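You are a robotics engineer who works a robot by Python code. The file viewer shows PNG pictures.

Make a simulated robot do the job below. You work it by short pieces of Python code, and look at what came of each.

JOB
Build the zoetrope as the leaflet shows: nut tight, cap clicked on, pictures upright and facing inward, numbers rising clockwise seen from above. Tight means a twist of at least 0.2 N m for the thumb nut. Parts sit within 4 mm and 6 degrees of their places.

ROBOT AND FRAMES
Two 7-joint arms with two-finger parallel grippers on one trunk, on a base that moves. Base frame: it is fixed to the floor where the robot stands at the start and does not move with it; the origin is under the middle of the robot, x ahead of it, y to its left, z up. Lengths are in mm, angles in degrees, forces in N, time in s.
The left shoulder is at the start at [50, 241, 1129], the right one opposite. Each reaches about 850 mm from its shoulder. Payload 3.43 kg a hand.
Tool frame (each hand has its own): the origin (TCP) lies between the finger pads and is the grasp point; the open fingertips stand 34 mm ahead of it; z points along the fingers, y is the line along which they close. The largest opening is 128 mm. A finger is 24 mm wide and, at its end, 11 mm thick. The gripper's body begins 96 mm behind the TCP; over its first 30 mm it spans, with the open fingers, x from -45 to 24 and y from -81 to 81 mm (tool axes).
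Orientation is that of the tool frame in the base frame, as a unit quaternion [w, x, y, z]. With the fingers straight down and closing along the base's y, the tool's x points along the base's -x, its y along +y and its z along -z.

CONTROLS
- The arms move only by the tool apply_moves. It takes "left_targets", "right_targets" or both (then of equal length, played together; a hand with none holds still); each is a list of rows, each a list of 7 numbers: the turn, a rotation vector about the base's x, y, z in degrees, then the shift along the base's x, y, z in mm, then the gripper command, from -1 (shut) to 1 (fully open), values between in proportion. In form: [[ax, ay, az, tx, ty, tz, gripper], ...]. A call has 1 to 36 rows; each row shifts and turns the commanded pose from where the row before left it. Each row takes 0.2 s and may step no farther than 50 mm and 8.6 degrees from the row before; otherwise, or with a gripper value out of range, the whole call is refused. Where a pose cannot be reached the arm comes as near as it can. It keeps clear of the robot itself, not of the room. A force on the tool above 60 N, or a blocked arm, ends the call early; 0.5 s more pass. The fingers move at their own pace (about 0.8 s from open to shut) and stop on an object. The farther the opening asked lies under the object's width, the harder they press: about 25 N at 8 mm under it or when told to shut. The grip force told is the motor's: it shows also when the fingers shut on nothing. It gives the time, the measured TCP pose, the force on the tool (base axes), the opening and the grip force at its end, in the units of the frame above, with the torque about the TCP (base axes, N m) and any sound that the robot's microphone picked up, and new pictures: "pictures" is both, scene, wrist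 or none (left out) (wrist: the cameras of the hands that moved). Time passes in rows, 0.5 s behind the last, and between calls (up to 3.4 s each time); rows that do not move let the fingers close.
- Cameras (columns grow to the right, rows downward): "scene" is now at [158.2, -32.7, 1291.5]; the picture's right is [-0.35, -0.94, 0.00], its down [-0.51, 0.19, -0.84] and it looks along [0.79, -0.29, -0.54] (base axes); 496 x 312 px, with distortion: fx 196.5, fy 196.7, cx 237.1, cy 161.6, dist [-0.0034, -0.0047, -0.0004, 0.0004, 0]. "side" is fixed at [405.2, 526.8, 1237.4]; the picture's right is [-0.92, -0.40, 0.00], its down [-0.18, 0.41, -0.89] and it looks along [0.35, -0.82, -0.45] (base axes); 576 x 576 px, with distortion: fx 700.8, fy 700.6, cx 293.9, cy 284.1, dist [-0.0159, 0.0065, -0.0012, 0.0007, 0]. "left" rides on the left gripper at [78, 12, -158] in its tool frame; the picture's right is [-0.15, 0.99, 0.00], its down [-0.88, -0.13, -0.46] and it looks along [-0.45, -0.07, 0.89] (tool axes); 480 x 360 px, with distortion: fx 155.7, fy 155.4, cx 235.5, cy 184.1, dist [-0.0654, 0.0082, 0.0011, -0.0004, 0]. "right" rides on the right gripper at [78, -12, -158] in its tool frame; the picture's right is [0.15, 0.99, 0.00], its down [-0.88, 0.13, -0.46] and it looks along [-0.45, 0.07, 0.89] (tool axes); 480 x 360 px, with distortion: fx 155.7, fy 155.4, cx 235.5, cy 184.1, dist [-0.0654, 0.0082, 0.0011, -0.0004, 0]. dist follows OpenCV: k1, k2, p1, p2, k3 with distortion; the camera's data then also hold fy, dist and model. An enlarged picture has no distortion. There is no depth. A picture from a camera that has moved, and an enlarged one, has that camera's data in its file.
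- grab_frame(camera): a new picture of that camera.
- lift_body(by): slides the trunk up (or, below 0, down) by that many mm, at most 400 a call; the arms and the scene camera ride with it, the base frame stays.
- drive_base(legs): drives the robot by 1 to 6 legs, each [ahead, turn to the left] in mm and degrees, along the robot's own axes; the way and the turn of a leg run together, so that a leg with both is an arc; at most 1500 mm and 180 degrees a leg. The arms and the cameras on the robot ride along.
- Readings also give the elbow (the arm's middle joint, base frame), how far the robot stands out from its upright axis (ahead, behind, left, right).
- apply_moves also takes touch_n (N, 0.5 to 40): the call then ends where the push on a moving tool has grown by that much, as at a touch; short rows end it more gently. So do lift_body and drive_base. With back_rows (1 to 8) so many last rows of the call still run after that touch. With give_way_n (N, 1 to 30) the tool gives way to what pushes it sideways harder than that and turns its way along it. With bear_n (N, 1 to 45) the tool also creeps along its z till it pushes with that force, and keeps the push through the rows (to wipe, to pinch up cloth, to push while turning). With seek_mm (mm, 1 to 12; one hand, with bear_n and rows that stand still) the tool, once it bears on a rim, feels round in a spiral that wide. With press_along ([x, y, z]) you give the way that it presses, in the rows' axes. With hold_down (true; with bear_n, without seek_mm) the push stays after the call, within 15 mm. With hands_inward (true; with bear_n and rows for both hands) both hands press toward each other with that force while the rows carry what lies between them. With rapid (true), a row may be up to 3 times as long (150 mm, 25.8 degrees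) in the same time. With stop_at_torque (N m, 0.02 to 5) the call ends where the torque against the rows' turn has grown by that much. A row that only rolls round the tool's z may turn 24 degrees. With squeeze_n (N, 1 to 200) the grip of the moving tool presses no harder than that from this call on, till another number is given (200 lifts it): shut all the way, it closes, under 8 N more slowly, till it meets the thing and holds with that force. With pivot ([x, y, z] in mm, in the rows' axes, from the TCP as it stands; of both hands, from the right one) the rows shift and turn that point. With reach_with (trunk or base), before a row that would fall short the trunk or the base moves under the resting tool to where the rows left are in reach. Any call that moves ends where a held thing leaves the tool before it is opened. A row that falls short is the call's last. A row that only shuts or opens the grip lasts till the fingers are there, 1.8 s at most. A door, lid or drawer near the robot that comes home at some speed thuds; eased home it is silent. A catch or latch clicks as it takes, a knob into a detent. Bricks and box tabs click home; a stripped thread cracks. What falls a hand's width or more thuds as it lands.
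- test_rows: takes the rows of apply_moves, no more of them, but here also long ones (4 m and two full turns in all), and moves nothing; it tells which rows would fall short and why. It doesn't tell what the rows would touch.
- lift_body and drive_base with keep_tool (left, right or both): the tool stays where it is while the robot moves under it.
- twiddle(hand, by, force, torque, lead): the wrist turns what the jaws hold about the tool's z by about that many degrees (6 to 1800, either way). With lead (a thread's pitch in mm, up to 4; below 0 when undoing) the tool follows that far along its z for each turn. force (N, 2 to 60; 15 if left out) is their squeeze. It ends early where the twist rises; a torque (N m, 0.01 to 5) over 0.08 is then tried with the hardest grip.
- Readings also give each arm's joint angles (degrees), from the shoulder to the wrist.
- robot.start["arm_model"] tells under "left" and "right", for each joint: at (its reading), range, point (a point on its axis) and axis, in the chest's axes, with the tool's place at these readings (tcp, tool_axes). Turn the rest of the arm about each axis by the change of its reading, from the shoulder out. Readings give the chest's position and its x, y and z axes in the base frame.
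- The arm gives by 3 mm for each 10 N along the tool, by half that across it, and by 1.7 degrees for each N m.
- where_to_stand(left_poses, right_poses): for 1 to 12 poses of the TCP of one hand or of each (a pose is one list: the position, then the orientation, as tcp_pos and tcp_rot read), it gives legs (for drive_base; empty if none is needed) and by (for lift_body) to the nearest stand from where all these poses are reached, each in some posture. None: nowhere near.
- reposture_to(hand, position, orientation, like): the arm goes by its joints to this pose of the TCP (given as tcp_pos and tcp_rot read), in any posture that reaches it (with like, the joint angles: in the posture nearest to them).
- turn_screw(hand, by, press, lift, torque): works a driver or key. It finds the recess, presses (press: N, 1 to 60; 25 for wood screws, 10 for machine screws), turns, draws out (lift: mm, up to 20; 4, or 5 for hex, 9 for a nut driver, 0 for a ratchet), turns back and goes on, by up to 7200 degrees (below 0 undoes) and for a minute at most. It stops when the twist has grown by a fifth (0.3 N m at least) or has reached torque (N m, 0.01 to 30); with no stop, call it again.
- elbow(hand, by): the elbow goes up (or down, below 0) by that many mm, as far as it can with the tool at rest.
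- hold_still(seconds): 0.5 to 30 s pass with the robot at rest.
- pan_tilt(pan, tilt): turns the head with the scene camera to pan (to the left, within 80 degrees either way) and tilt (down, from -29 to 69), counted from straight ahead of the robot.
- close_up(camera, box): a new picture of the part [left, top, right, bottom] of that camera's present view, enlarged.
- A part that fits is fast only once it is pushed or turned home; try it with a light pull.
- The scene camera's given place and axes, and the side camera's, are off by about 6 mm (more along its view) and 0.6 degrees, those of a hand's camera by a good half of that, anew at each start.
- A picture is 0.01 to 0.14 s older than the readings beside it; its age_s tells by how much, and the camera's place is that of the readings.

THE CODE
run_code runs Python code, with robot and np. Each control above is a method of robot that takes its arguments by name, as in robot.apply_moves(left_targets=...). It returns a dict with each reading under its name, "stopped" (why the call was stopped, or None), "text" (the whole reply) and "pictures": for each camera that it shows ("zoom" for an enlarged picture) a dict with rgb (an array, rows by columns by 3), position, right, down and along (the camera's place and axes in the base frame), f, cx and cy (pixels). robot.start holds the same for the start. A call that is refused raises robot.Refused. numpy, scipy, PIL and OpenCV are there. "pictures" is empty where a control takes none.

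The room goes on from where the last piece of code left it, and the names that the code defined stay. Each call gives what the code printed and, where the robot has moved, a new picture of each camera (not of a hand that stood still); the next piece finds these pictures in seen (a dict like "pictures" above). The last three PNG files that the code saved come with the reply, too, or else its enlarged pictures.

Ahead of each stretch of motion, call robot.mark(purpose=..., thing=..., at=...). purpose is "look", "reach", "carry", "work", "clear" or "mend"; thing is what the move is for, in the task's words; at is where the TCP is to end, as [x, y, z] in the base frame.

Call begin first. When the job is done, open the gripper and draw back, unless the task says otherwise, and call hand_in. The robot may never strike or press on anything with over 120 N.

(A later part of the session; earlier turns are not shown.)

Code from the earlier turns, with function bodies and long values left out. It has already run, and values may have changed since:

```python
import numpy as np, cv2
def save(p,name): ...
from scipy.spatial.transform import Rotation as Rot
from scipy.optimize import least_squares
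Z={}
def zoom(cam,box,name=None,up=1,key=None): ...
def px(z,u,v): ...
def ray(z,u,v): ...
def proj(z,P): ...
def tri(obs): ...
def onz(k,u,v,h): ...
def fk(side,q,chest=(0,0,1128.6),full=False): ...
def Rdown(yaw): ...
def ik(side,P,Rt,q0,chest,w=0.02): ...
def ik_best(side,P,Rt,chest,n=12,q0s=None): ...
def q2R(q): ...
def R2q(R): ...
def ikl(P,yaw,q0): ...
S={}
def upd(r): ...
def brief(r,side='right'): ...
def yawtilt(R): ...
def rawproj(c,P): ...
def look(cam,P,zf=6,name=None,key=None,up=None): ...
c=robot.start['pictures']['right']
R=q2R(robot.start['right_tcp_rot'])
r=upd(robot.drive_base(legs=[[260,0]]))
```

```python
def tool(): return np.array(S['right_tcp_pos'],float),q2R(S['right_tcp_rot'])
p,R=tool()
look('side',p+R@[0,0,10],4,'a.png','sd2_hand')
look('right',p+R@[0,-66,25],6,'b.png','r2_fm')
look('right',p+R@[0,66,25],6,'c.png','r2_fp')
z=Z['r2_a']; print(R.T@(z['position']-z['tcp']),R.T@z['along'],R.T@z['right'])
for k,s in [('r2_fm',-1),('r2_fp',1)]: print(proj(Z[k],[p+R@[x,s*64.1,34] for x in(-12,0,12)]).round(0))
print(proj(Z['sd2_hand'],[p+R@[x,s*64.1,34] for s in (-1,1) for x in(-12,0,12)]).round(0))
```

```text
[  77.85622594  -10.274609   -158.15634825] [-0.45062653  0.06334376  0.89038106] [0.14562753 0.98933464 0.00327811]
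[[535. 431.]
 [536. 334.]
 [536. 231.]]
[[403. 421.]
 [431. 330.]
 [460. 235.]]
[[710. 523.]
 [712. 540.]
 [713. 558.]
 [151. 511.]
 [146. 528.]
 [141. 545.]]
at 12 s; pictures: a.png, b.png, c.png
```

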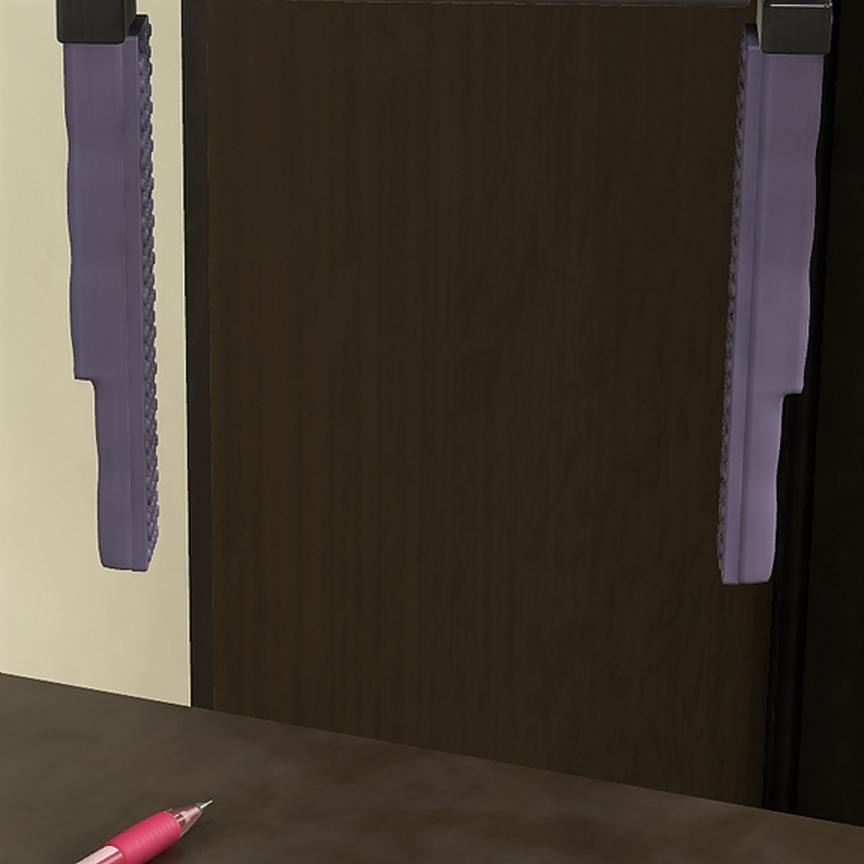

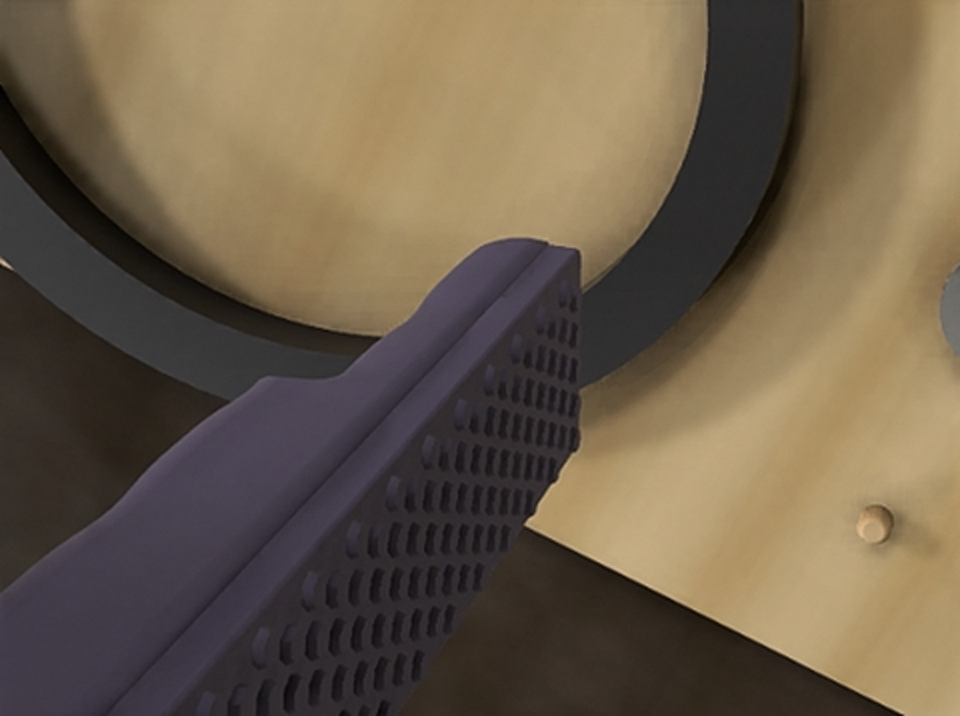

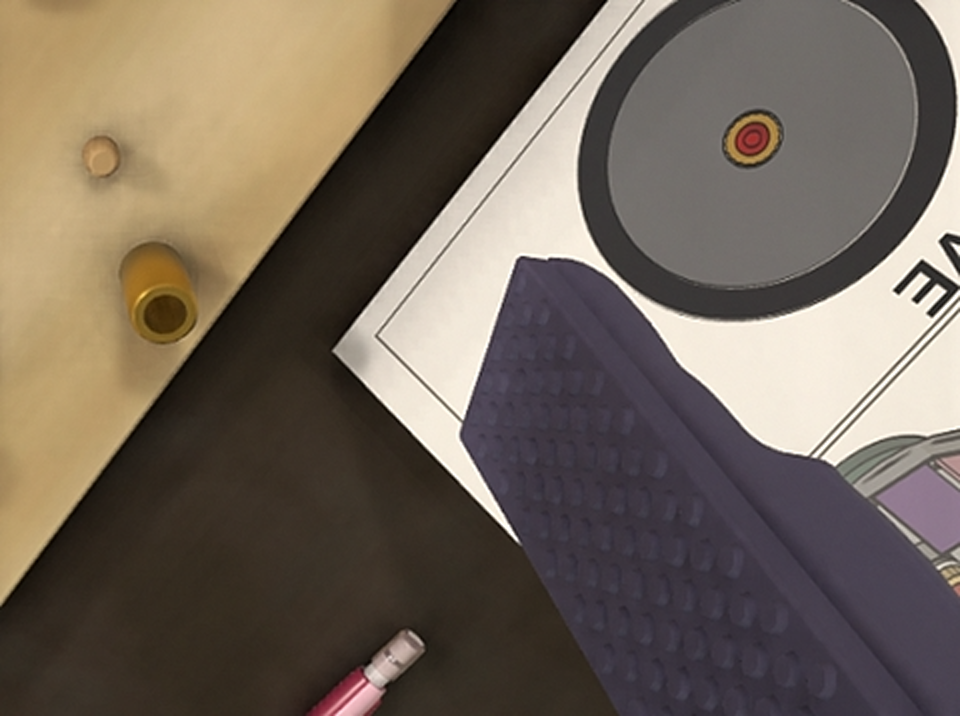

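```python
import time
from scipy.sparse import lil_matrix
for k in ['r0_a','r0_b','r0_c']:
    Z[k]['tcp']=np.array(robot.start['right_tcp_pos']);Z[k]['rot']=np.array(robot.start['right_tcp_rot']);Z[k]['t']=0.0
for k in Z:
    if 't' not in Z[k]: Z[k]['t']=0.0
def vid(z): return 'side' if z['cam']=='side' else (z['cam'],z['t'])
def Rc(z):
    M=np.stack([z['right'],z['down'],z['along']],1); U,_,V=np.linalg.svd(M); return U@V
def norm(z,u,v):
    u,v=px(z,u,v); return np.array([(u-z['cx'])/z['f'],(v-z['cy'])/z['f']])
OBS={
'w1':[('sd_small',443.5,596),('r2_a',541,192),('sc0_a',619,287),('r1_c',215,447)],
'w2':[('sd_small',595,450),('r2_a',435,367),('sc0_a',776,255)],
'nut':[('sd_small',496,281),('r2_a',469,561),('sc0_a',856,159)],
'sleeve':[('sd_small',141,327),('r2_fp',165,314),('sc0_a',659,111)],
'p1':[('sd_small',223,483),('r2_fp',101,158),('sc0_a',641,193)],
'p2':[('sd_small',390,337),('r2_a',530,530),('sc0_a',800,164)],
'p3':[('sd_small',731,341),('r2_fm',874,527),('sc0_a',927,237),('r1_c',50,601)],
'spin':[('sd_stand',447,134),('sc0_a',418,439),('r0_b',411,531),('r1_a',529,398),('r2_b',492,168)],
'hub':[('sd_drum',427,353),('sc0_b',461,265),('r1_b',553,221)],
'lfc':[('r2_fp',332,351),('r1_c',304,589),('sc0_a',606,107)],
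'lfdot':[('r2_fp',753,139),('r1_c',522,543),('sc0_a',385,30),('sd_cards',87,186)],
'bc_nr':[('r0_a',139,11),('sd_ring',900,0)][:1],
}
del OBS['bc_nr']
TOBS=[('r2_fm',580,251,1,-1),('r2_fm',579,438,-1,-1),('r2_fp',519,257,1,1),('r2_fp',461,436,-1,1),('sd2_hand',146,571,1,1),('sd2_hand',722,584,1,-1)]
CAL={}
def BA(OBS,TOBS,verbose=True,sig=None,P0=None):
    views={}
    for n,ob in OBS.items():
        for o in ob: views.setdefault(vid(Z[o[0]]),Z[o[0]])
    stops={}
    for v,z in views.items():
        if v[0]=='right': stops[v[1]]=z
    st=sorted(stops); others=[v for v in views if v[0]!='right']; names=list(OBS)
    Mg_R=Rot.from_matrix(np.array([q2R(stops[t]['rot']).T@Rc(stops[t]) for t in st])).mean().as_matrix()
    Mg_t=np.mean([q2R(stops[t]['rot']).T@(stops[t]['position']-stops[t]['tcp']) for t in st],0)
    if P0 is None: P0={}
    X0=np.array([P0[n] if n in P0 else tri([o[:3] for o in OBS[n]])[0] for n in names])
    iM=0;iG=6;iF=12;iS=15;iO=iS+6*len(st);iP=iO+6*len(others)
    x0=np.r_[np.zeros(iP),X0.ravel()]
    vl=[('right',t) for t in st]+others; vi={v:i for i,v in enumerate(vl)}
    ov=[];op=[];on=[];ow=[]
    for j,n in enumerate(names):
        for o in OBS[n]:
            z=Z[o[0]]; ov.append(vi[vid(z)]);op.append(j);on.append(norm(z,o[1],o[2]));ow.append(z['f']*z['up']/(o[3] if len(o)>3 else 1.2))
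    ov=np.array(ov);op=np.array(op);on=np.array(on);ow=np.array(ow)
    E=lambda a:Rot.from_rotvec(np.radians(a)).as_matrix()
    def unpack(x):
        MR=Mg_R@E(x[0:3]);Mt=Mg_t+x[3:6];T={};C=[]
        for i,t in enumerate(st):
            d=x[iS+6*i:iS+6*i+6];R=E(d[:3])@q2R(stops[t]['rot']);p=stops[t]['tcp']+d[3:];T[t]=(p,R);C.append((p+R@Mt,R@MR))
        for i,v in enumerate(others):
            d=x[iO+6*i:iO+6*i+6];C.append((views[v]['position']+d[3:],Rc(views[v])@E(d[:3])))
        return MR,Mt,T,C
    sg=dict(tp=0.8,tr=0.15,cp=0.6,cr=0.1); sg.update(sig or {})
    def f(x):
        MR,Mt,T,C=unpack(x);P=x[iP:].reshape(-1,3)
        Cp=np.array([c[0] for c in C]);CR=np.array([c[1] for c in C])
        d=np.einsum('nij,ni->nj',CR[ov],P[op]-Cp[ov]);r=[((d[:,:2]/d[:,2:]-on)*ow[:,None]).ravel()]
        for k,u,v,sx,sy in TOBS:
            z=Z[k];p,R=T[z['t']];cp,cR=C[vi[vid(z)]];o=z.get('open',128.2)/2
            d=cR.T@(p+R@[sx*(11.5+x[iF]),sy*(o+1+x[iF+1]),34+x[iF+2]]-cp);r.append((d[:2]/d[2]-norm(z,u,v))*z['f']*z['up']/2)
        r+=[x[0:3]/0.8,x[3:6]/4,x[iF:iF+3]/[1,1,0.4],x[iG:iG+6]/5]
        GR=Mg_R@E(x[iG:iG+3]);Gt=Mg_t+x[iG+3:iG+6]
        for i,t in enumerate(st):
            d=x[iS+6*i:iS+6*i+6];p,R=T[t];z=stops[t]
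            r+=[d[:3]/sg['tr'],d[3:]/sg['tp'],(p+R@Gt-z['position'])/sg['cp'],np.degrees(Rot.from_matrix(R@GR@Rc(z).T).as_rotvec())/sg['cr']]
        for i,v in enumerate(others):
            d=x[iO+6*i:iO+6*i+6];r+=[d[:3]/0.7,d[3:]/7]
        return np.concatenate(r)
    n=len(f(x0));Sp=lil_matrix((n,len(x0)),dtype=int);Sp[:,:iP]=1
    for i,j in enumerate(op): Sp[2*i:2*i+2,iP+3*j:iP+3*j+3]=1
    from scipy.optimize._numdiff import approx_derivative,group_columns
    Sp=Sp.tocsr();gr=group_columns(Sp);x=x0.copy()
    import scipy.sparse as sps, scipy.sparse.linalg as spl
    for it in range(12):
        r=f(x);J=approx_derivative(f,x,method='2-point',abs_step=1e-4,sparsity=(Sp,gr))
        w=np.ones(n);m=2*len(op);w[:m]=1/np.sqrt(1+(r[:m]/2)**2) if it>2 else 1
        W=sps.diags(w);J=W@J;dx=spl.spsolve((J.T@J+1e-8*sps.eye(len(x))).tocsc(),-J.T@(w*r));x=x+dx
        if it>4 and np.abs(dx).max()<2e-3: break
    MR,Mt,T,C=unpack(x);r=f(x)
    CAL.update(MR=MR,Mt=Mt,T=T,C=dict(zip(vl,C)),P=dict(zip(names,x[iP:].reshape(-1,3))),GR=Mg_R@E(x[iG:iG+3]),Gt=Mg_t+x[iG+3:iG+6],res=r[:2*len(op)].reshape(-1,2),op=op,ov=ov,vl=vl,names=names)
    if verbose:
        np.set_printoptions(suppress=True,linewidth=160)
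        print('rms',np.sqrt(np.mean(r[:2*len(op)]**2)).round(2),'n',len(op),'tool res',r[2*len(op):2*len(op)+2*len(TOBS)].round(1))
        print('mount d',x[:6].round(2),'Mt',Mt.round(2),'finger',x[iF:iF+3].round(2),'Gt',CAL['Gt'].round(2))
        for i,t in enumerate(st):
            p,R=T[t];z=stops[t];print('stop',t,'vs tcp',x[iS+6*i:iS+6*i+6].round(2),'vs cam',np.degrees(Rot.from_matrix(R@CAL['GR']@Rc(z).T).as_rotvec()).round(2),(p+R@CAL['Gt']-z['position']).round(2))
        for i,v in enumerate(others): print(v,x[iO+6*i:iO+6*i+6].round(2))
        for n_ in names:
            if not n_.startswith('_'): print(n_,CAL['P'][n_].round(1),np.abs(CAL['res'][op==names.index(n_)]).max(1).round(1))
BA(OBS,TOBS)
```

```text
rms 0.46 n 38 tool res [ 0.2 -0.5 -0.5  1.  -0.   0.5 -0.1 -1.1 -0.2 -0.3 -0.4  0.2]
mount d [-0.08 -0.51 -0.15  0.76 -3.62  1.29] Mt [  79.49  -14.78 -157.06] finger [-0.06 -0.03  0.01] Gt [  78.72  -11.2  -158.39]
stop 0.0 vs tcp [ 0.06 -0.05 -0.   -0.26  0.01  0.56] vs cam [-0.03  0.04  0.01] [ 0.07  0.02 -0.37]
stop 10.1 vs tcp [-0.03 -0.08 -0.04 -0.19 -0.04 -0.27] vs cam [-0.03 -0.02 -0.06] [ 0.38 -0.06  0.37]
stop 12.1 vs tcp [ 0.07  0.1  -0.01  0.44 -0.19 -0.38] vs cam [-0.   -0.02  0.05] [-0.42  0.13  0.  ]
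side [ 0.06 -0.16 -0.19 -2.9   3.64  6.55]
('scene', 0.0) [ 0.22 -0.48 -0.35 -1.35  1.97 -0.03]
w1 [ 741.6 -306.2  769.5] [0.5 0.2 1.  0.5]
w2 [ 738.8 -366.3  769.2] [0.2 0.3 0.5]
nut [ 778.2 -419.2  771. ] [0.4 0.3 1.2]
sleeve [ 818.8 -356.3  781.4] [0.6 0.5 1.3]
p1 [ 795.  -338.5  764.3] [1.1 1.2 0.2]
p2 [ 791.8 -403.   764.2] [0.2 0.2 0.4]
p3 [ 735.9 -425.9  764.2] [0.5 0.6 0.7 0.6]
spin [ 605.2 -184.6  853.8] [0.2 0.1 0.1 0.5 0.2]
hub [649.6   0.4 781.3] [0.3 0.1 0.4]
lfc [ 865.9 -355.1  753.4] [0.4 1.  0.3]
lfdot [ 891.9 -270.3  792.7] [0.2 0.8 0.3 0.4]
at 12 s; pictures: none, as the robot has not moved
```

```python
from scipy.ndimage import map_coordinates, gaussian_filter
def toolest(z):
    if z['t'] in CAL['T']: return CAL['T'][z['t']]
    R1=q2R(z['rot']);p1=z['tcp']
    if z['cam']!='right': return p1,R1
    R2=Rc(z)@CAL['GR'].T
    R=Rot.from_matrix(np.array([R1,R2])).mean([1,2]).as_matrix();p2=z['position']-R@CAL['Gt']
    return (p1+2*p2)/3,R
def cpose(z):
    if 'fix' in z: return z['fix']
    v=vid(z)
    if v in CAL['C']: return CAL['C'][v]
    if z['cam']=='right':
        p,R=toolest(z);return p+R@CAL['Mt'],R@CAL['MR']
    if z['cam']=='scene':
        ks=[k for k in CAL['C'] if k[0]=='scene'];k=max(ks,key=lambda k:k[1]);z0=[q for q in Z.values() if vid(q)==k][0];p0,R0=CAL['C'][k]
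        D=Rc(z)@Rc(z0).T;return z['position']+D@(p0-z0['position']),D@R0
    return z['position'],Rc(z)
def G(k): return Z[k] if isinstance(k,str) else k
def proj(z,P):
    z=G(z);p,R=cpose(z);d=(np.asarray(P,float)-p)@R;up=z['up']
    return np.stack([(z['f']*d[...,0]/d[...,2]+z['cx']+0.5)*up-0.5,(z['f']*d[...,1]/d[...,2]+z['cy']+0.5)*up-0.5],-1)
def ray(z,u,v):
    z=G(z);p,R=cpose(z);d=R@np.r_[norm(z,u,v),1];return p,d/np.linalg.norm(d)
def img(z):
    z=G(z);return cv2.resize(z['rgb'],None,fx=z['up'],fy=z['up'],interpolation=cv2.INTER_CUBIC)
def circ(c,r,a0=0,a1=360,n=72,R=None):
    a=np.radians(np.linspace(a0,a1,n));P=np.stack([r*np.cos(a),r*np.sin(a),0*a],1)
    return np.asarray(c,float)+(P if R is None else P@R.T)
def overlay(z,curves,name,crop=None,col=(0,255,0),dots=True):
    im=img(z).copy();s=1;o=np.zeros(2)
    if crop is not None:
        c=proj(z,crop[0]);h=crop[1];o=np.round(c-h);s=800/(2*h)
        M=np.array([[s,0,(-o[0]+0.5)*s-0.5],[0,s,(-o[1]+0.5)*s-0.5]]);im=cv2.warpAffine(im,M,(800,800),flags=cv2.INTER_CUBIC)
    for cu in curves:
        uv=(proj(z,np.atleast_2d(cu))-o+0.5)*s-0.5
        for q in uv:
            if np.abs(q).max()<5000: cv2.circle(im,(int(round(q[0]*16)),int(round(q[1]*16))),18,col,-1,cv2.LINE_AA,4)
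    if name: save(im,name)
    return im
def edges(z,P,rng_=6,sm=1.0,minG=3):
    z=G(z);key='_g%.1f'%sm
    if key not in z: z[key]=gaussian_filter(img(z).astype(np.float32),(sm,sm,0))
    im=z[key];uv=proj(z,P);t=np.gradient(uv,axis=0);t/=np.linalg.norm(t,axis=1)[:,None]+1e-9;nn=np.stack([-t[:,1],t[:,0]],1)
    s=np.arange(-rng_-1,rng_+1.01,0.25);pr=0
    for off in(-1.5,0,1.5):
        Q=uv[:,None]+s[None,:,None]*nn[:,None]+off*t[:,None]
        pr=pr+np.stack([map_coordinates(im[...,c],[Q[...,1],Q[...,0]],order=1,mode='nearest') for c in range(3)],-1)/3
    g=np.linalg.norm(pr[:,8:]-pr[:,:-8],axis=2)/2;ss=s[4:-4];i=g.argmax(1);gm=g.max(1)
    ok=(gm>minG)&(i>0)&(i<len(ss)-1)&(uv[:,0]>3)&(uv[:,1]>3)&(uv[:,0]<im.shape[1]-4)&(uv[:,1]<im.shape[0]-4)
    return uv+ss[i][:,None]*nn,nn,ok
def fitm(model,x0,ranges=(8,4,2.5),prior=None,minG=3,verbose=True):
    # model(x)-> list of (view, 3D curve)
    x=np.array(x0,float);xi=x.copy()
    for rg in ranges:
        E=[edges(z,P,rg,minG=minG) for z,P in model(x)]
        def f(x):
            r=[((proj(z,P)-e[0])*e[1]).sum(1)[e[2]] for (z,P),e in zip(model(x),E)]
            if prior is not None: r.append((x-xi)/np.array(prior))
            return np.concatenate(r)
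        s=least_squares(f,x,loss='cauchy',f_scale=0.8,diff_step=None,x_scale=1.0);x=s.x
    if verbose: print('fit',x.round(2),'n',[int(e[2].sum()) for e in E],'med',np.median(np.abs(s.fun)).round(2))
    return x
P=CAL['P']
look('right',P['w1'],6,None,'r2_w1');look('right',P['nut'],6,None,'r2_nut')
w1=fitm(lambda x:[(k,circ(x[:3],x[3])) for k in['sd_small','r2_w1']],np.r_[P['w1'],14])
w2=fitm(lambda x:[(k,circ(x[:3],x[3])) for k in['sd_small','r2_nut']],np.r_[P['w2'],14])
def ht(k,u,v,c,r=0):
    # height at which the pixel ray meets the near side of an upright cylinder
    o,d=ray(k,u,v);h=np.linalg.norm(d[:2]);s=((np.array(c[:2])-o[:2])@d[:2]/h-r)/h;return round(o[2]+s*d[2],1)
def wid(k,u0,u1,v,c):
    z=G(k);p,R=cpose(z);return round((u1-u0)/z['up']/z['f']*((np.array(c)-p)@R[:,2]),2)
print('washer bottom',ht('sd_small',443,653,w1,w1[3]),'peg top',ht('sd_small',443,578,w1),'peg d',wid('sd_small',419,468,590,w1[:3]),'ped d',wid('sd_small',401,486,660,w1[:3]),'board',ht('sd_small',443,676,w1,7))
print('sleeve d',wid('sd_small',100,182,380,P['sleeve']),'in',wid('sd_small',116,166,327,P['sleeve']),'bottom',ht('sd_small',141,465,P['sleeve'],7))
print('nut d',wid('sd_small',423,569,290,P['nut']),'in',wid('sd_small',472,520,281,P['nut']),'bottom',ht('sd_small',496,358,P['nut'],12.5))
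sp=P['spin'];print('spindle d',wid('sd_stand',413,461,330,sp-[0,0,35]),'thread end',ht('sd_stand',438,288,sp,4),'hub top',ht('sd_stand',431,417,sp),'hub d',wid('sd_stand',359,502,417,sp-[0,0,55]),'base d',wid('sd_stand',85,763,570,sp-[0,0,85]),'base top',ht('sd_stand',424,759,sp,56),'base bot',ht('sd_stand',424,809,sp,56))
h=P['hub'];print('hub d',wid('sd_drum',366,490,353,h),'in',wid('sd_drum',395,459,353,h),'floor',ht('sd_drum',428,453,h,13.5))
cp=tri([('r2_c',495,298),('r1_c',648,124)]);print('cap',cp,ht('sd_cap',475,511,cp[0],8))
overlay('sd_small',[circ(w1[:3],w1[3]),circ(w2[:3],w2[3])],'a.png')
```

```text
fit [ 741.88 -306.46  769.42   13.97] n [72, 68] med 0.24
fit [ 739.02 -366.8   769.09   13.97] n [72, 62] med 0.25
washer bottom 766.4 peg top 772.7 peg d 7.92 ped d 13.75 board 758.5
sleeve d 14.08 in 8.58 bottom 758.3
nut d 26.03 in 8.56 bottom 761.7
spindle d 8.1 thread end 826.8 hub top 799.3 hub d 24.38 base d 117.39 base top 767.9 base bot 758.0
hub d 28.57 in 14.75 floor 763.4
cap (array([ 779. , -112.2,  778.5]), [0.2, 0.2]) 759.9
at 12 s; pictures: a.png
```

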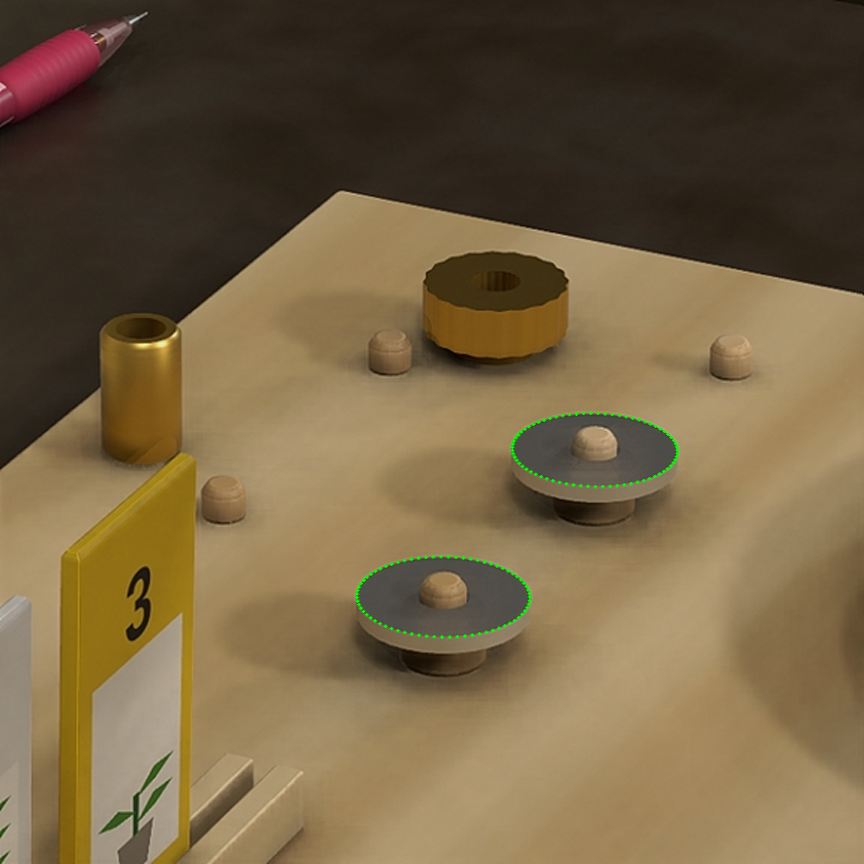

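```python
from scipy.spatial.transform import Slerp
from scipy.interpolate import PchipInterpolator
ST={'g':1.0}
def gcmd(o): return float(np.clip(o/64-1,-1,1))
def now():
    z=look('right',tool()[0]+tool()[1]@[0,0,34],6); return toolest(z)
def mkrows(p0,R0,pts,R1=None,g1=None,vmax=38,wmax=7.5,acc=14,gspan=(0,0.7),rspan=(0,0.9),smooth=0.25):
    W=np.vstack([p0]+[np.asarray(p,float) for p in pts])
    # round the corners of the polyline
    D=[W[0]]
    for i in range(1,len(W)-1):
        a,b,c=W[i-1],W[i],W[i+1];d=min(np.linalg.norm(b-a)*0.5,np.linalg.norm(c-b)*0.5,smooth*100)
        u=b+(a-b)/np.linalg.norm(a-b)*d;v=b+(c-b)/np.linalg.norm(c-b)*d
        for t in np.linspace(0,1,12): D.append((1-t)**2*u+2*t*(1-t)*b+t*t*v)
    D.append(W[-1]);D=np.array(D);s=np.r_[0,np.cumsum(np.linalg.norm(np.diff(D,axis=0),axis=1))];L=s[-1]
    if R1 is None: rv=np.zeros(3);dy=0
    elif np.ndim(R1)==0:
        dy=float(R1);Rt=Rdown(yawtilt(R0)[0]);rv=Rot.from_matrix(Rt@R0.T).as_rotvec()
    elif isinstance(R1,tuple):
        dy=R1[1];rv=Rot.from_matrix(Rot.from_euler('z',-dy,degrees=True).as_matrix()@R1[0]@R0.T).as_rotvec()
    else: rv=Rot.from_matrix(R1@R0.T).as_rotvec();dy=0
    for n in range(1,80):
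        k=min(max(vmax/acc,1),n/2+0.01);i=np.arange(n)+0.5;v=np.minimum(1,np.minimum(i,n-i)/k);c=np.r_[0,np.cumsum(v)]/v.sum()
        f=np.clip((c-rspan[0])/(rspan[1]-rspan[0]),0,1)
        if np.diff(c).max()*L<=min(vmax,acc*k+1e-6) and np.diff(f).max()*(abs(dy)+np.degrees(np.linalg.norm(rv)))<=wmax: break
    Pp=np.stack([np.interp(c*L,s,D[:,j]) for j in range(3)],1)
    Rs=[Rot.from_euler('z',dy*t,degrees=True)*Rot.from_rotvec(rv*t) for t in f]
    g0=ST['g'];g1=g0 if g1 is None else g1;gf=np.clip((c-gspan[0])/(gspan[1]-gspan[0]),0,1)
    return [list(map(float,np.r_[np.degrees((Rs[i+1]*Rs[i].inv()).as_rotvec()),Pp[i+1]-Pp[i],g0+(g1-g0)*gf[i+1]])) for i in range(n)]
def run(rows,quiet=False,**kw):
    for i in range(0,len(rows),36):
        r=upd(robot.apply_moves(right_targets=rows[i:i+36],**kw));ST['g']=rows[i:i+36][-1][6]
        if not quiet: brief(r)
        if r['stopped']: break
    return r
def chk(rows):
    t=robot.test_rows(right_targets=rows[:36])['text'];print('test',len(rows),t);return 'short' not in t.replace('no row would fall short','').replace('none would fall short','')
p,R=now();print(p,yawtilt(R))
rows=mkrows(p,R,[[w1[0],w1[1],812]],Rdown(-72),gcmd(42));print(np.round(rows,1));chk(rows)
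robot.mark(purpose='reach',thing='first washer',at=[w1[0],w1[1],796])
r=run(rows)
p,R=now();print(p,yawtilt(R))
look('right',w1[:3],6,'a.png','r3_w');look('side',w1[:3]+[0,0,10],6,'b.png','sd3_w')
```

```text
[ 742.63889993 -318.59037394  959.61953713] (-69.97, [0.03, 0.26])
[[ -0.    0.   -0.1  -0.    0.5  -6.3   0.9]
 [ -0.    0.   -0.3  -0.1   1.6 -18.9   0.7]
 [ -0.1   0.   -0.5  -0.2   2.6 -31.5   0.3]
 [ -0.1   0.   -0.5  -0.2   2.8 -34.2  -0.2]
 [ -0.1   0.   -0.5  -0.2   2.6 -31.5  -0.3]
 [ -0.    0.   -0.2  -0.1   1.6 -18.9  -0.3]
 [  0.    0.    0.   -0.    0.5  -6.3  -0.3]]
test 7 every row is in reach
t 14.0 stop None pos [742.6, -304.7, 811.4] yaw/tilt (-72.18, [-0.04, -0.25]) F [-0.6, 0.6, 0.1] T [0.02, -0.03, 0.0] open 41.8 grip 0.1 q [89.8, 52.8, -104.5, 93.4, -91.1, 75.7, -67.3]
   > right joints allow a turn about the tool's z of: [240.0, -100.0]
[ 742.87711932 -304.88025811  811.72240884] (-72.08, [-0.09, -0.18])
at 14 s; pictures: scene, right, side, a.png, b.png
```

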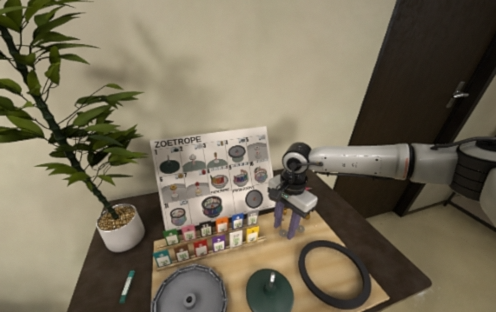

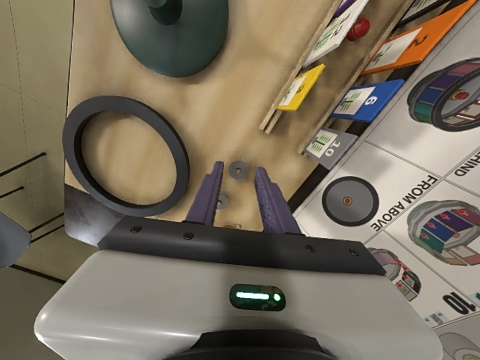

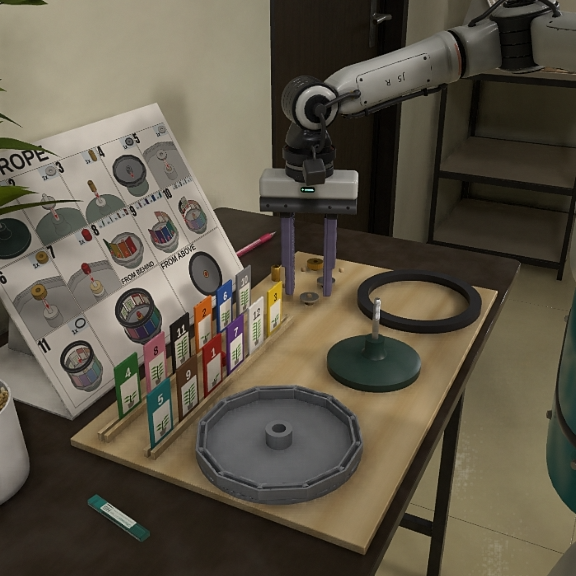

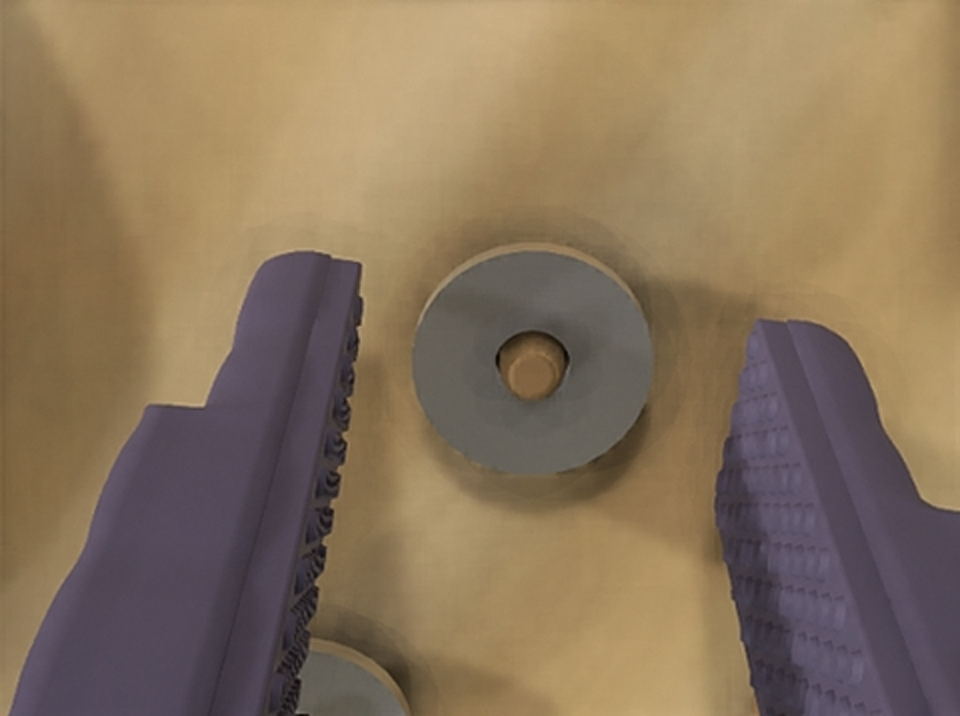

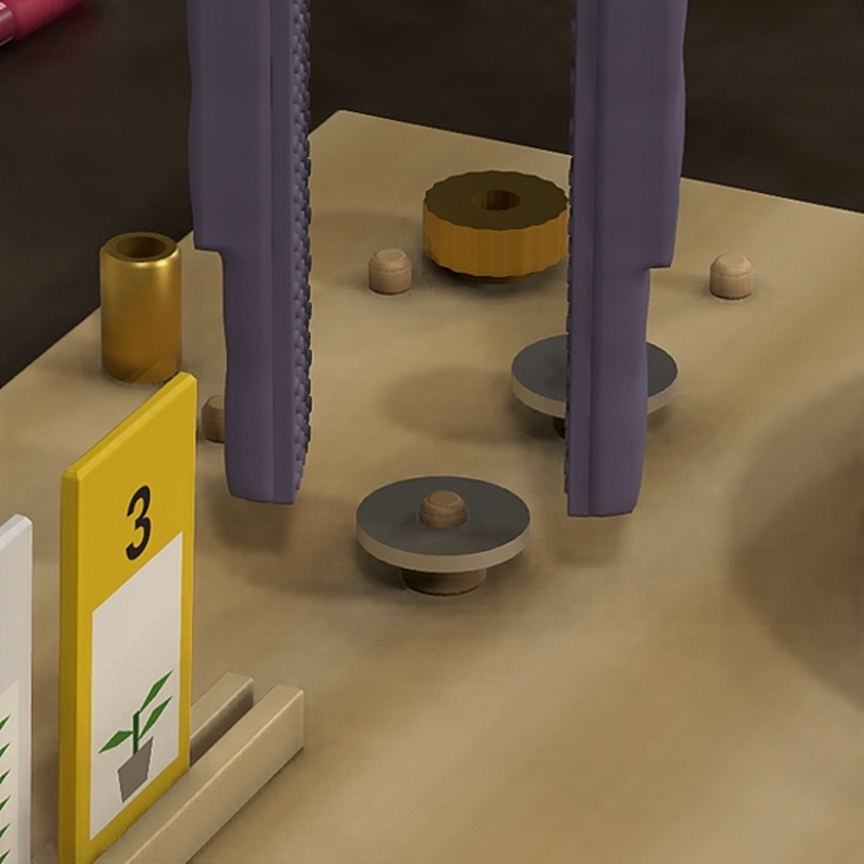

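```python
t0=time.time()
# leaflet plane
A=np.array([CAL['P']['lfc'],CAL['P']['lfdot'],[1015.6,-362,1014]])
LN=np.cross(A[1]-A[0],A[2]-A[0]);LN/=np.linalg.norm(LN);LN*=-np.sign(LN[0]);LO=A[0].copy()
print(LN)
def lbasis():
    ex=np.cross(LN,[0,0,1.]);ex/=np.linalg.norm(ex);ex*=np.sign(ex[1]);ey=np.cross(ex,LN);ey*=np.sign(ey[2]);return ex,ey
def tileset(cam,pts,zf,pre):
    c=robot.grab_frame(camera=cam)['pictures'][cam];H,W=c['rgb'].shape[:2];w=W//zf;h=H//zf
    cells=set()
    for Pq in pts:
        d=(np.asarray(Pq)-c['position'])
        if d@c['along']<0.35*np.linalg.norm(d): continue
        u,v=rawproj(c,Pq)
        if 0<u<W and 0<v<H and not(cam=='right' and v>235 and 60<u<420): cells.add((int(u//(w*0.75)),int(v//(h*0.75))))
    keys=[]
    for i,j in sorted(cells):
        l=int(np.clip(i*w*0.75-w*0.125,0,W-w));t=int(np.clip(j*h*0.75-h*0.125,0,H-h));k='%s_%d_%d'%(pre,i,j)
        z=zoom(cam,[l,t,l+w,t+h],None,1,k);z['tcp']=np.array(S['right_tcp_pos']);z['rot']=np.array(S['right_tcp_rot']);z['t']=S['time'];keys.append(k)
    return keys
ex,ey=lbasis()
grid=[LO+a*ex+b*ey for a in range(0,420,20) for b in range(0,300,20)]
SDT=tileset('side',grid,5,'sdL');print(len(SDT),time.time()-t0)
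def patch(keys,Pc,e1,e2,half,res):
    a=np.arange(-half,half+1)*res;Q=Pc+a[None,:,None]*e1+a[:,None,None]*e2;best=None
    for k in keys:
        z=Z[k];p,R=cpose(z)
        if (Pc-p)@R[:,2]<30: continue
        uv=proj(z,Q[[0,0,-1,-1],[0,-1,0,-1]]);H,W=z['rgb'].shape[:2];m=min(uv.min(),W*z['up']-uv[:,0].max(),H*z['up']-uv[:,1].max())
        if m>2 and(best is None or z['f']>best[0]*1.2 or (z['f']>best[0]/1.2 and m>best[2])): best=(z['f'],k,m)
    if best is None: return None,None
    z=Z[best[1]];uv=((proj(z,Q)+0.5)/z['up']-0.5).astype(np.float32)
    g=cv2.cvtColor(z['rgb'],cv2.COLOR_RGB2GRAY).astype(np.float32)
    return cv2.GaussianBlur(cv2.remap(g,uv[...,0],uv[...,1],cv2.INTER_CUBIC),(0,0),1.2),best[1]
LF={}
for a in range(12,410,22):
  for b in range(12,290,22):
    Pc=LO+a*ex+b*ey;im,k=patch(SDT,Pc,ex,ey,30,0.3)
    if im is None: continue
    gx=cv2.Sobel(im,cv2.CV_32F,1,0)/8;gy=cv2.Sobel(im,cv2.CV_32F,0,1)/8
    ev=np.linalg.eigvalsh([[np.mean(gx*gx),np.mean(gx*gy)],[np.mean(gx*gy),np.mean(gy*gy)]])
    if ev[0]>3: LF['_l%d_%d'%(a,b)]=dict(P=Pc,k=k,uv=proj(k,Pc))
print(len(LF))
def matchL(keys,srch=20,thr=0.9):
    out={};ex,ey=lbasis()
    for n,F in LF.items():
        o,d=ray(F['k'],*F['uv']);Pc=o+d*((LO-o)@LN)/(d@LN)
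        b,k=patch(keys,Pc,ex,ey,30+srch,0.3)
        if b is None: continue
        a,_=patch([F['k']],Pc,ex,ey,30,0.3)
        if a is None: continue
        c=cv2.matchTemplate(b,a,cv2.TM_CCOEFF_NORMED);j,i=np.unravel_index(c.argmax(),c.shape)
        if c.max()<thr or min(i,j)<1 or max(i,j)>=c.shape[0]-1: continue
        di=0.5*(c[j,i-1]-c[j,i+1])/(c[j,i-1]-2*c[j,i]+c[j,i+1]);dj=0.5*(c[j-1,i]-c[j+1,i])/(c[j-1,i]-2*c[j,i]+c[j+1,i])
        uv=proj(k,Pc+0.3*((i+di-srch)*ex+(j+dj-srch)*ey));out[n]=(k,uv[0],uv[1],0.5*Z[k]['up'])
    return out
LOBS={}
def addL(keys,**kw):
    m=matchL(keys,**kw)
    for n,o in m.items():
        l=LOBS.setdefault(n,[(LF[n]['k'],LF[n]['uv'][0],LF[n]['uv'][1],0.6)]);l[:]=[q for q in l if vid(Z[q[0]])!=vid(Z[o[0]])]+[o]
    return len(m)
R3T=tileset('right',grid,5,'r3L');print(len(R3T),time.time()-t0)
for ks in [R3T,['r2_c','r2_fp','r2_a'],['r1_c','r1_b'],['sc0_a','sc0_c']]: print(addL(ks))
print(time.time()-t0)
look('right',CAL['P']['spin'],6,'a.png','r3_sp');look('right',cp[0],6,'b.png','r3_cap')
```

```text
[-0.86623182  0.03460792  0.49844229]
11 11.134490251541138
146
17 22.327541828155518
17
18
15
27
25.991657495498657
at 14 s; pictures: a.png, b.png
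```

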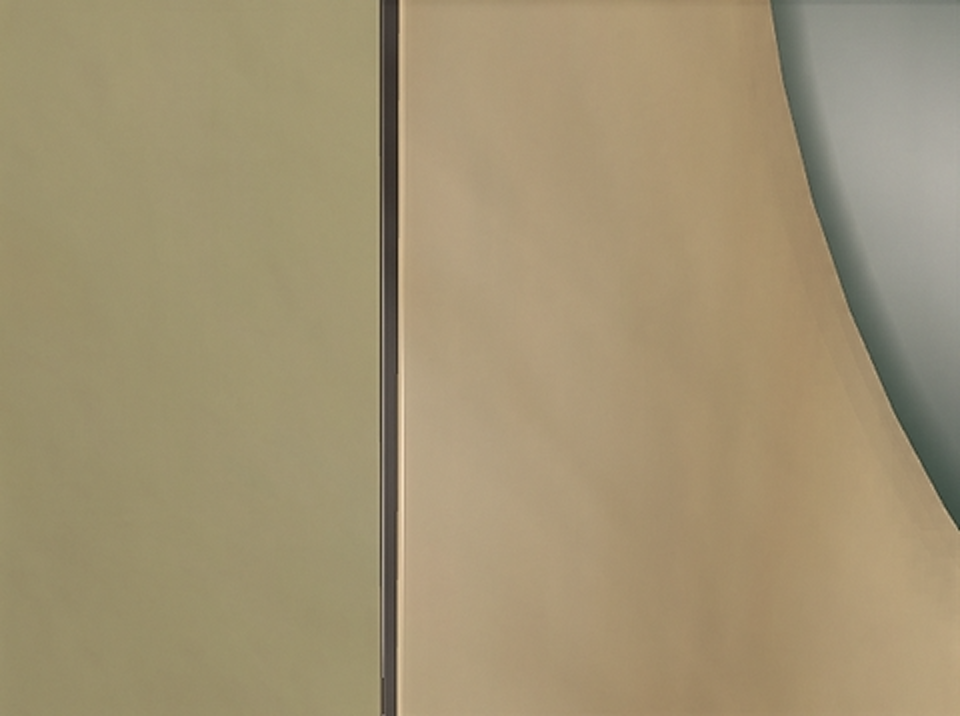

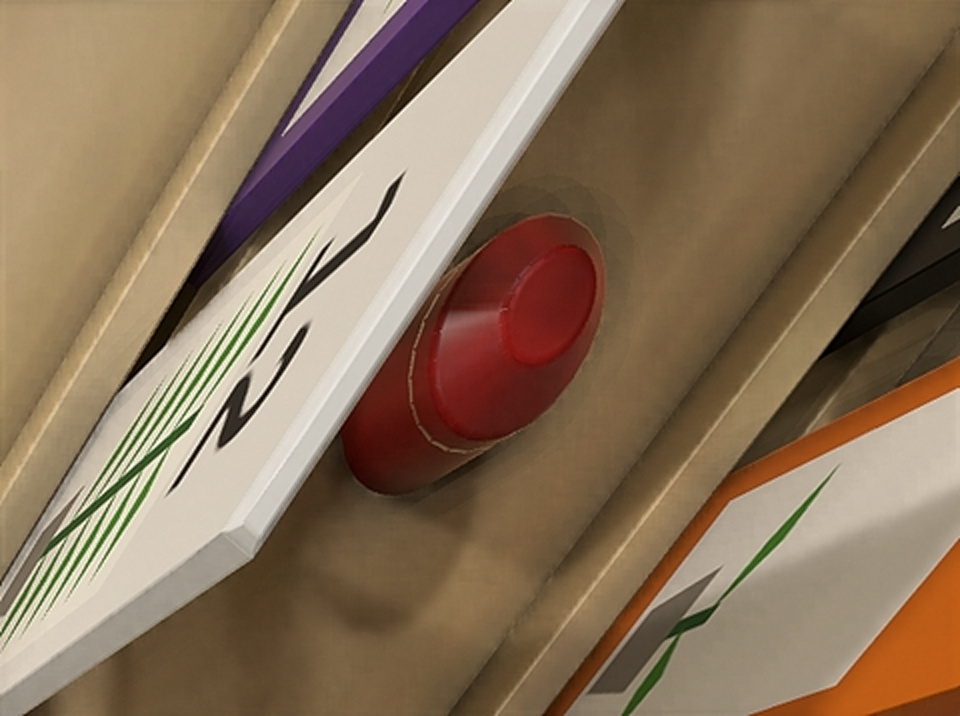

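```python
def rawproj(c,P):
    c=dict(c);c.update(cam=c.get('cam'),t=S['time'],tcp=np.array(S['right_tcp_pos']),rot=np.array(S['right_tcp_rot']),up=1)
    return proj(c,P)
def grab(cam):
    c=robot.grab_frame(camera=cam)['pictures'][cam];c['cam']=cam;return c
_cc={}
def look(cam,P,zf=6,name=None,key=None,up=None):
    if _cc.get(cam,(None,))[0]!=S['time']: _cc[cam]=(S['time'],grab(cam))
    c=_cc[cam][1]; H,W=c['rgb'].shape[:2]
    u,v=rawproj(c,P); w=W/zf;h=H/zf
    l=float(np.clip(u-w/2,0,W-w)); t=float(np.clip(v-h/2,0,H-h))
    if up is None: up=1.5 if cam=='side' else 2
    z=zoom(cam,[int(l),int(t),int(l)+round(w),int(t)+round(h)],name,up,key)
    z['tcp']=np.array(S['right_tcp_pos']); z['rot']=np.array(S['right_tcp_rot']); z['t']=S['time'];z['open']=S['right_opening']
    return z
def tileset(cam,pts,zf,pre):
    c=grab(cam);H,W=c['rgb'].shape[:2];w=W//zf;h=H//zf;cells=set()
    for Pq in pts:
        d=(np.asarray(Pq)-c['position'])
        if d@c['along']<0.35*np.linalg.norm(d): continue
        u,v=rawproj(c,Pq)
        if 0<u<W and 0<v<H and not(cam=='right' and v>235 and 60<u<420): cells.add((int(u//(w*0.75)),int(v//(h*0.75))))
    keys=[]
    for i,j in sorted(cells):
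        l=int(np.clip(i*w*0.75-w*0.125,0,W-w));t=int(np.clip(j*h*0.75-h*0.125,0,H-h));k='%s_%d_%d'%(pre,i,j)
        z=zoom(cam,[l,t,l+w,t+h],None,1,k);z['tcp']=np.array(S['right_tcp_pos']);z['rot']=np.array(S['right_tcp_rot']);z['t']=S['time'];keys.append(k)
    return keys
def pick(k,c,r,**kw):
    # centre pixel of a level circle, by edge fit in one view
    x=fitm(lambda x:[(k,circ([x[0],x[1],c[2]],x[2]))],[c[0],c[1],r],**kw);uv=proj(k,[x[0],x[1],c[2]]);return (k,uv[0],uv[1],0.5)
OBS['w1']=[pick(k,w1[:3],14) for k in ['sd_small','r2_w1']]+[pick('r3_w',onz('r3_w',533,362,w1[2]),14)]+OBS['w1'][2:]
OBS['w2']=[pick(k,w2[:3],14) for k in ['sd_small','r2_nut']]+OBS['w2'][2:]
OBS['cap']=[('r2_c',495,298),('r1_c',648,124),('r3_cap',552,306)]
Z['r3_w']['open']=Z['sd3_w']['open']=41.8
TOBS+=[('r3_w',361,263,1,-1),('r3_w',758,320,1,1),('sd3_w',294,504,1,1),('sd3_w',568,515,1,-1)]
def refit(verbose=True,**kw):
    global LN,LO
    BA({**OBS,**LOBS},TOBS,verbose,P0=CAL['P'],**kw)
    A=np.array([CAL['P'][n] for n in LOBS]);w=np.ones(len(A),bool)
    for _ in range(4):
        m=A[w].mean(0);n=np.linalg.svd(A[w]-m)[2][2];d=(A-m)@n;w=np.abs(d)<max(0.5,2.5*np.median(np.abs(d)))
    LN=n*-np.sign(n[0]);LO=LO-((LO-m)@LN)*LN;print('plane',LN.round(4),w.sum(),len(w),d[w].std().round(2))
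refit(False)
for it in range(2):
    print([addL(ks,srch=15,thr=0.88) for ks in [R3T,['r2_c','r2_fp','r2_a'],['r1_c','r1_b'],['sc0_a','sc0_c']]])
    refit(it==1)
```

```text
fit [ 741.9  -306.45   13.95] n [72] med 0.24
fit [ 741.87 -306.46   13.99] n [69] med 0.2
fit [ 741.92 -306.27   14.05] n [69] med 0.24
fit [ 739.08 -366.78   13.96] n [72] med 0.24
fit [ 738.95 -366.82   14.  ] n [61] med 0.25
plane [-0.8677  0.0365  0.4958] 47 55 0.2
[17, 18, 16, 40]
plane [-0.8681  0.0379  0.4949] 52 65 0.22
[17, 18, 16, 40]
rms 0.42 n 198 tool res [ 0.  -0.9 -0.8  0.8 -0.3  0.4 -0.4 -1.1 -0.9 -0.5 -0.2  0.2  0.2  0.2 -0.6  0.  -1.1 -0.3 -0.5  0.1]
mount d [-0.   -0.48 -0.13  0.64 -3.72  0.96] Mt [  79.21  -14.83 -157.55] finger [-0.03  0.07 -0.  ] Gt [  78.65  -11.13 -158.53]
stop 0.0 vs tcp [ 0.09 -0.09 -0.   -0.19  0.12  0.6 ] vs cam [-0.01  0.03  0.02] [ 0.1   0.11 -0.26]
stop 10.1 vs tcp [-0.11 -0.09  0.01 -0.21 -0.06 -0.36] vs cam [-0.08 -0.01  0.01] [0.36 0.04 0.31]
stop 12.1 vs tcp [ 0.11  0.05 -0.1   0.31 -0.23 -0.3 ] vs cam [ 0.06 -0.05 -0.02] [-0.51 -0.    0.23]
stop 14.0 vs tcp [ 0.06  0.1   0.12  0.23 -0.21  0.04] vs cam [-0.01  0.04 -0.01] [ 0.01  0.02 -0.28]
side [ 0.24 -0.24 -0.16 -4.09  2.65  3.19]
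('scene', 0.0) [ 0.28 -0.41 -0.49 -0.69  3.43 -0.88]
w1 [ 741.7 -305.9  770.2] [0.3 1.1 0.2 1.6 1.3]
w2 [ 738.9 -366.   770.1] [0.5 0.7 0.9]
nut [ 778.  -418.3  772.2] [0.3 0.4 1. ]
sleeve [ 818.5 -355.7  782.4] [0.7 0.5 1.4]
p1 [ 794.8 -337.9  765.3] [1.  0.9 0.4]
p2 [ 791.5 -402.2  765.4] [0.3 0.4 0.6]
p3 [ 735.7 -424.9  765.3] [0.8 0.6 1.2 1. ]
spin [ 605.  -184.1  853.9] [0.4 0.7 0.2 1.  0.5]
hub [649.    0.6 781.8] [0.4 0.8 0.5]
lfc [ 865.8 -354.6  754. ] [0.5 1.3 0.2]
lfdot [ 891.6 -270.   793.5] [1.  0.1 0.4 1. ]
cap [ 782.3 -110.2  775. ] [3.4 0.7 0.3]
plane [-0.8682  0.0379  0.4948] 52 65 0.22
at 14 s; pictures: none, as the robot has not moved
```

```python
def row(d=(0,0,0),rv=(0,0,0),g=None): return [float(a) for a in list(rv)+list(d)+[ST['g'] if g is None else g]]
p,R=CAL['T'][14.0];w=CAL['P']['w1']
rows=mkrows(p,R,[[w[0],w[1],w[2]+26.2]],Rdown(-72),acc=8)
rows+=[row(g=-1)]
r=run(rows)
p,R=now();print(p,yawtilt(R))
look('right',w,6,'a.png','r4_w');look('side',w+[0,0,10],6,'b.png','sd4_w')
```

```text
t 15.7 stop None pos [741.0, -307.1, 797.5] yaw/tilt (-72.02, [0.04, 0.25]) F [-0.5, -0.3, 0.7] T [-0.01, 0.02, -0.02] open 25.5 grip 25.4 q [88.1, 53.1, -104.7, 93.1, -91.9, 73.6, -67.6]
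   > right joints allow a turn about the tool's z of: [240.0, -100.0]
[ 740.97644574 -307.15458105  797.02183634] (-72.17, [0.1, 0.28])
at 16 s; pictures: scene, right, side, a.png, b.png
```

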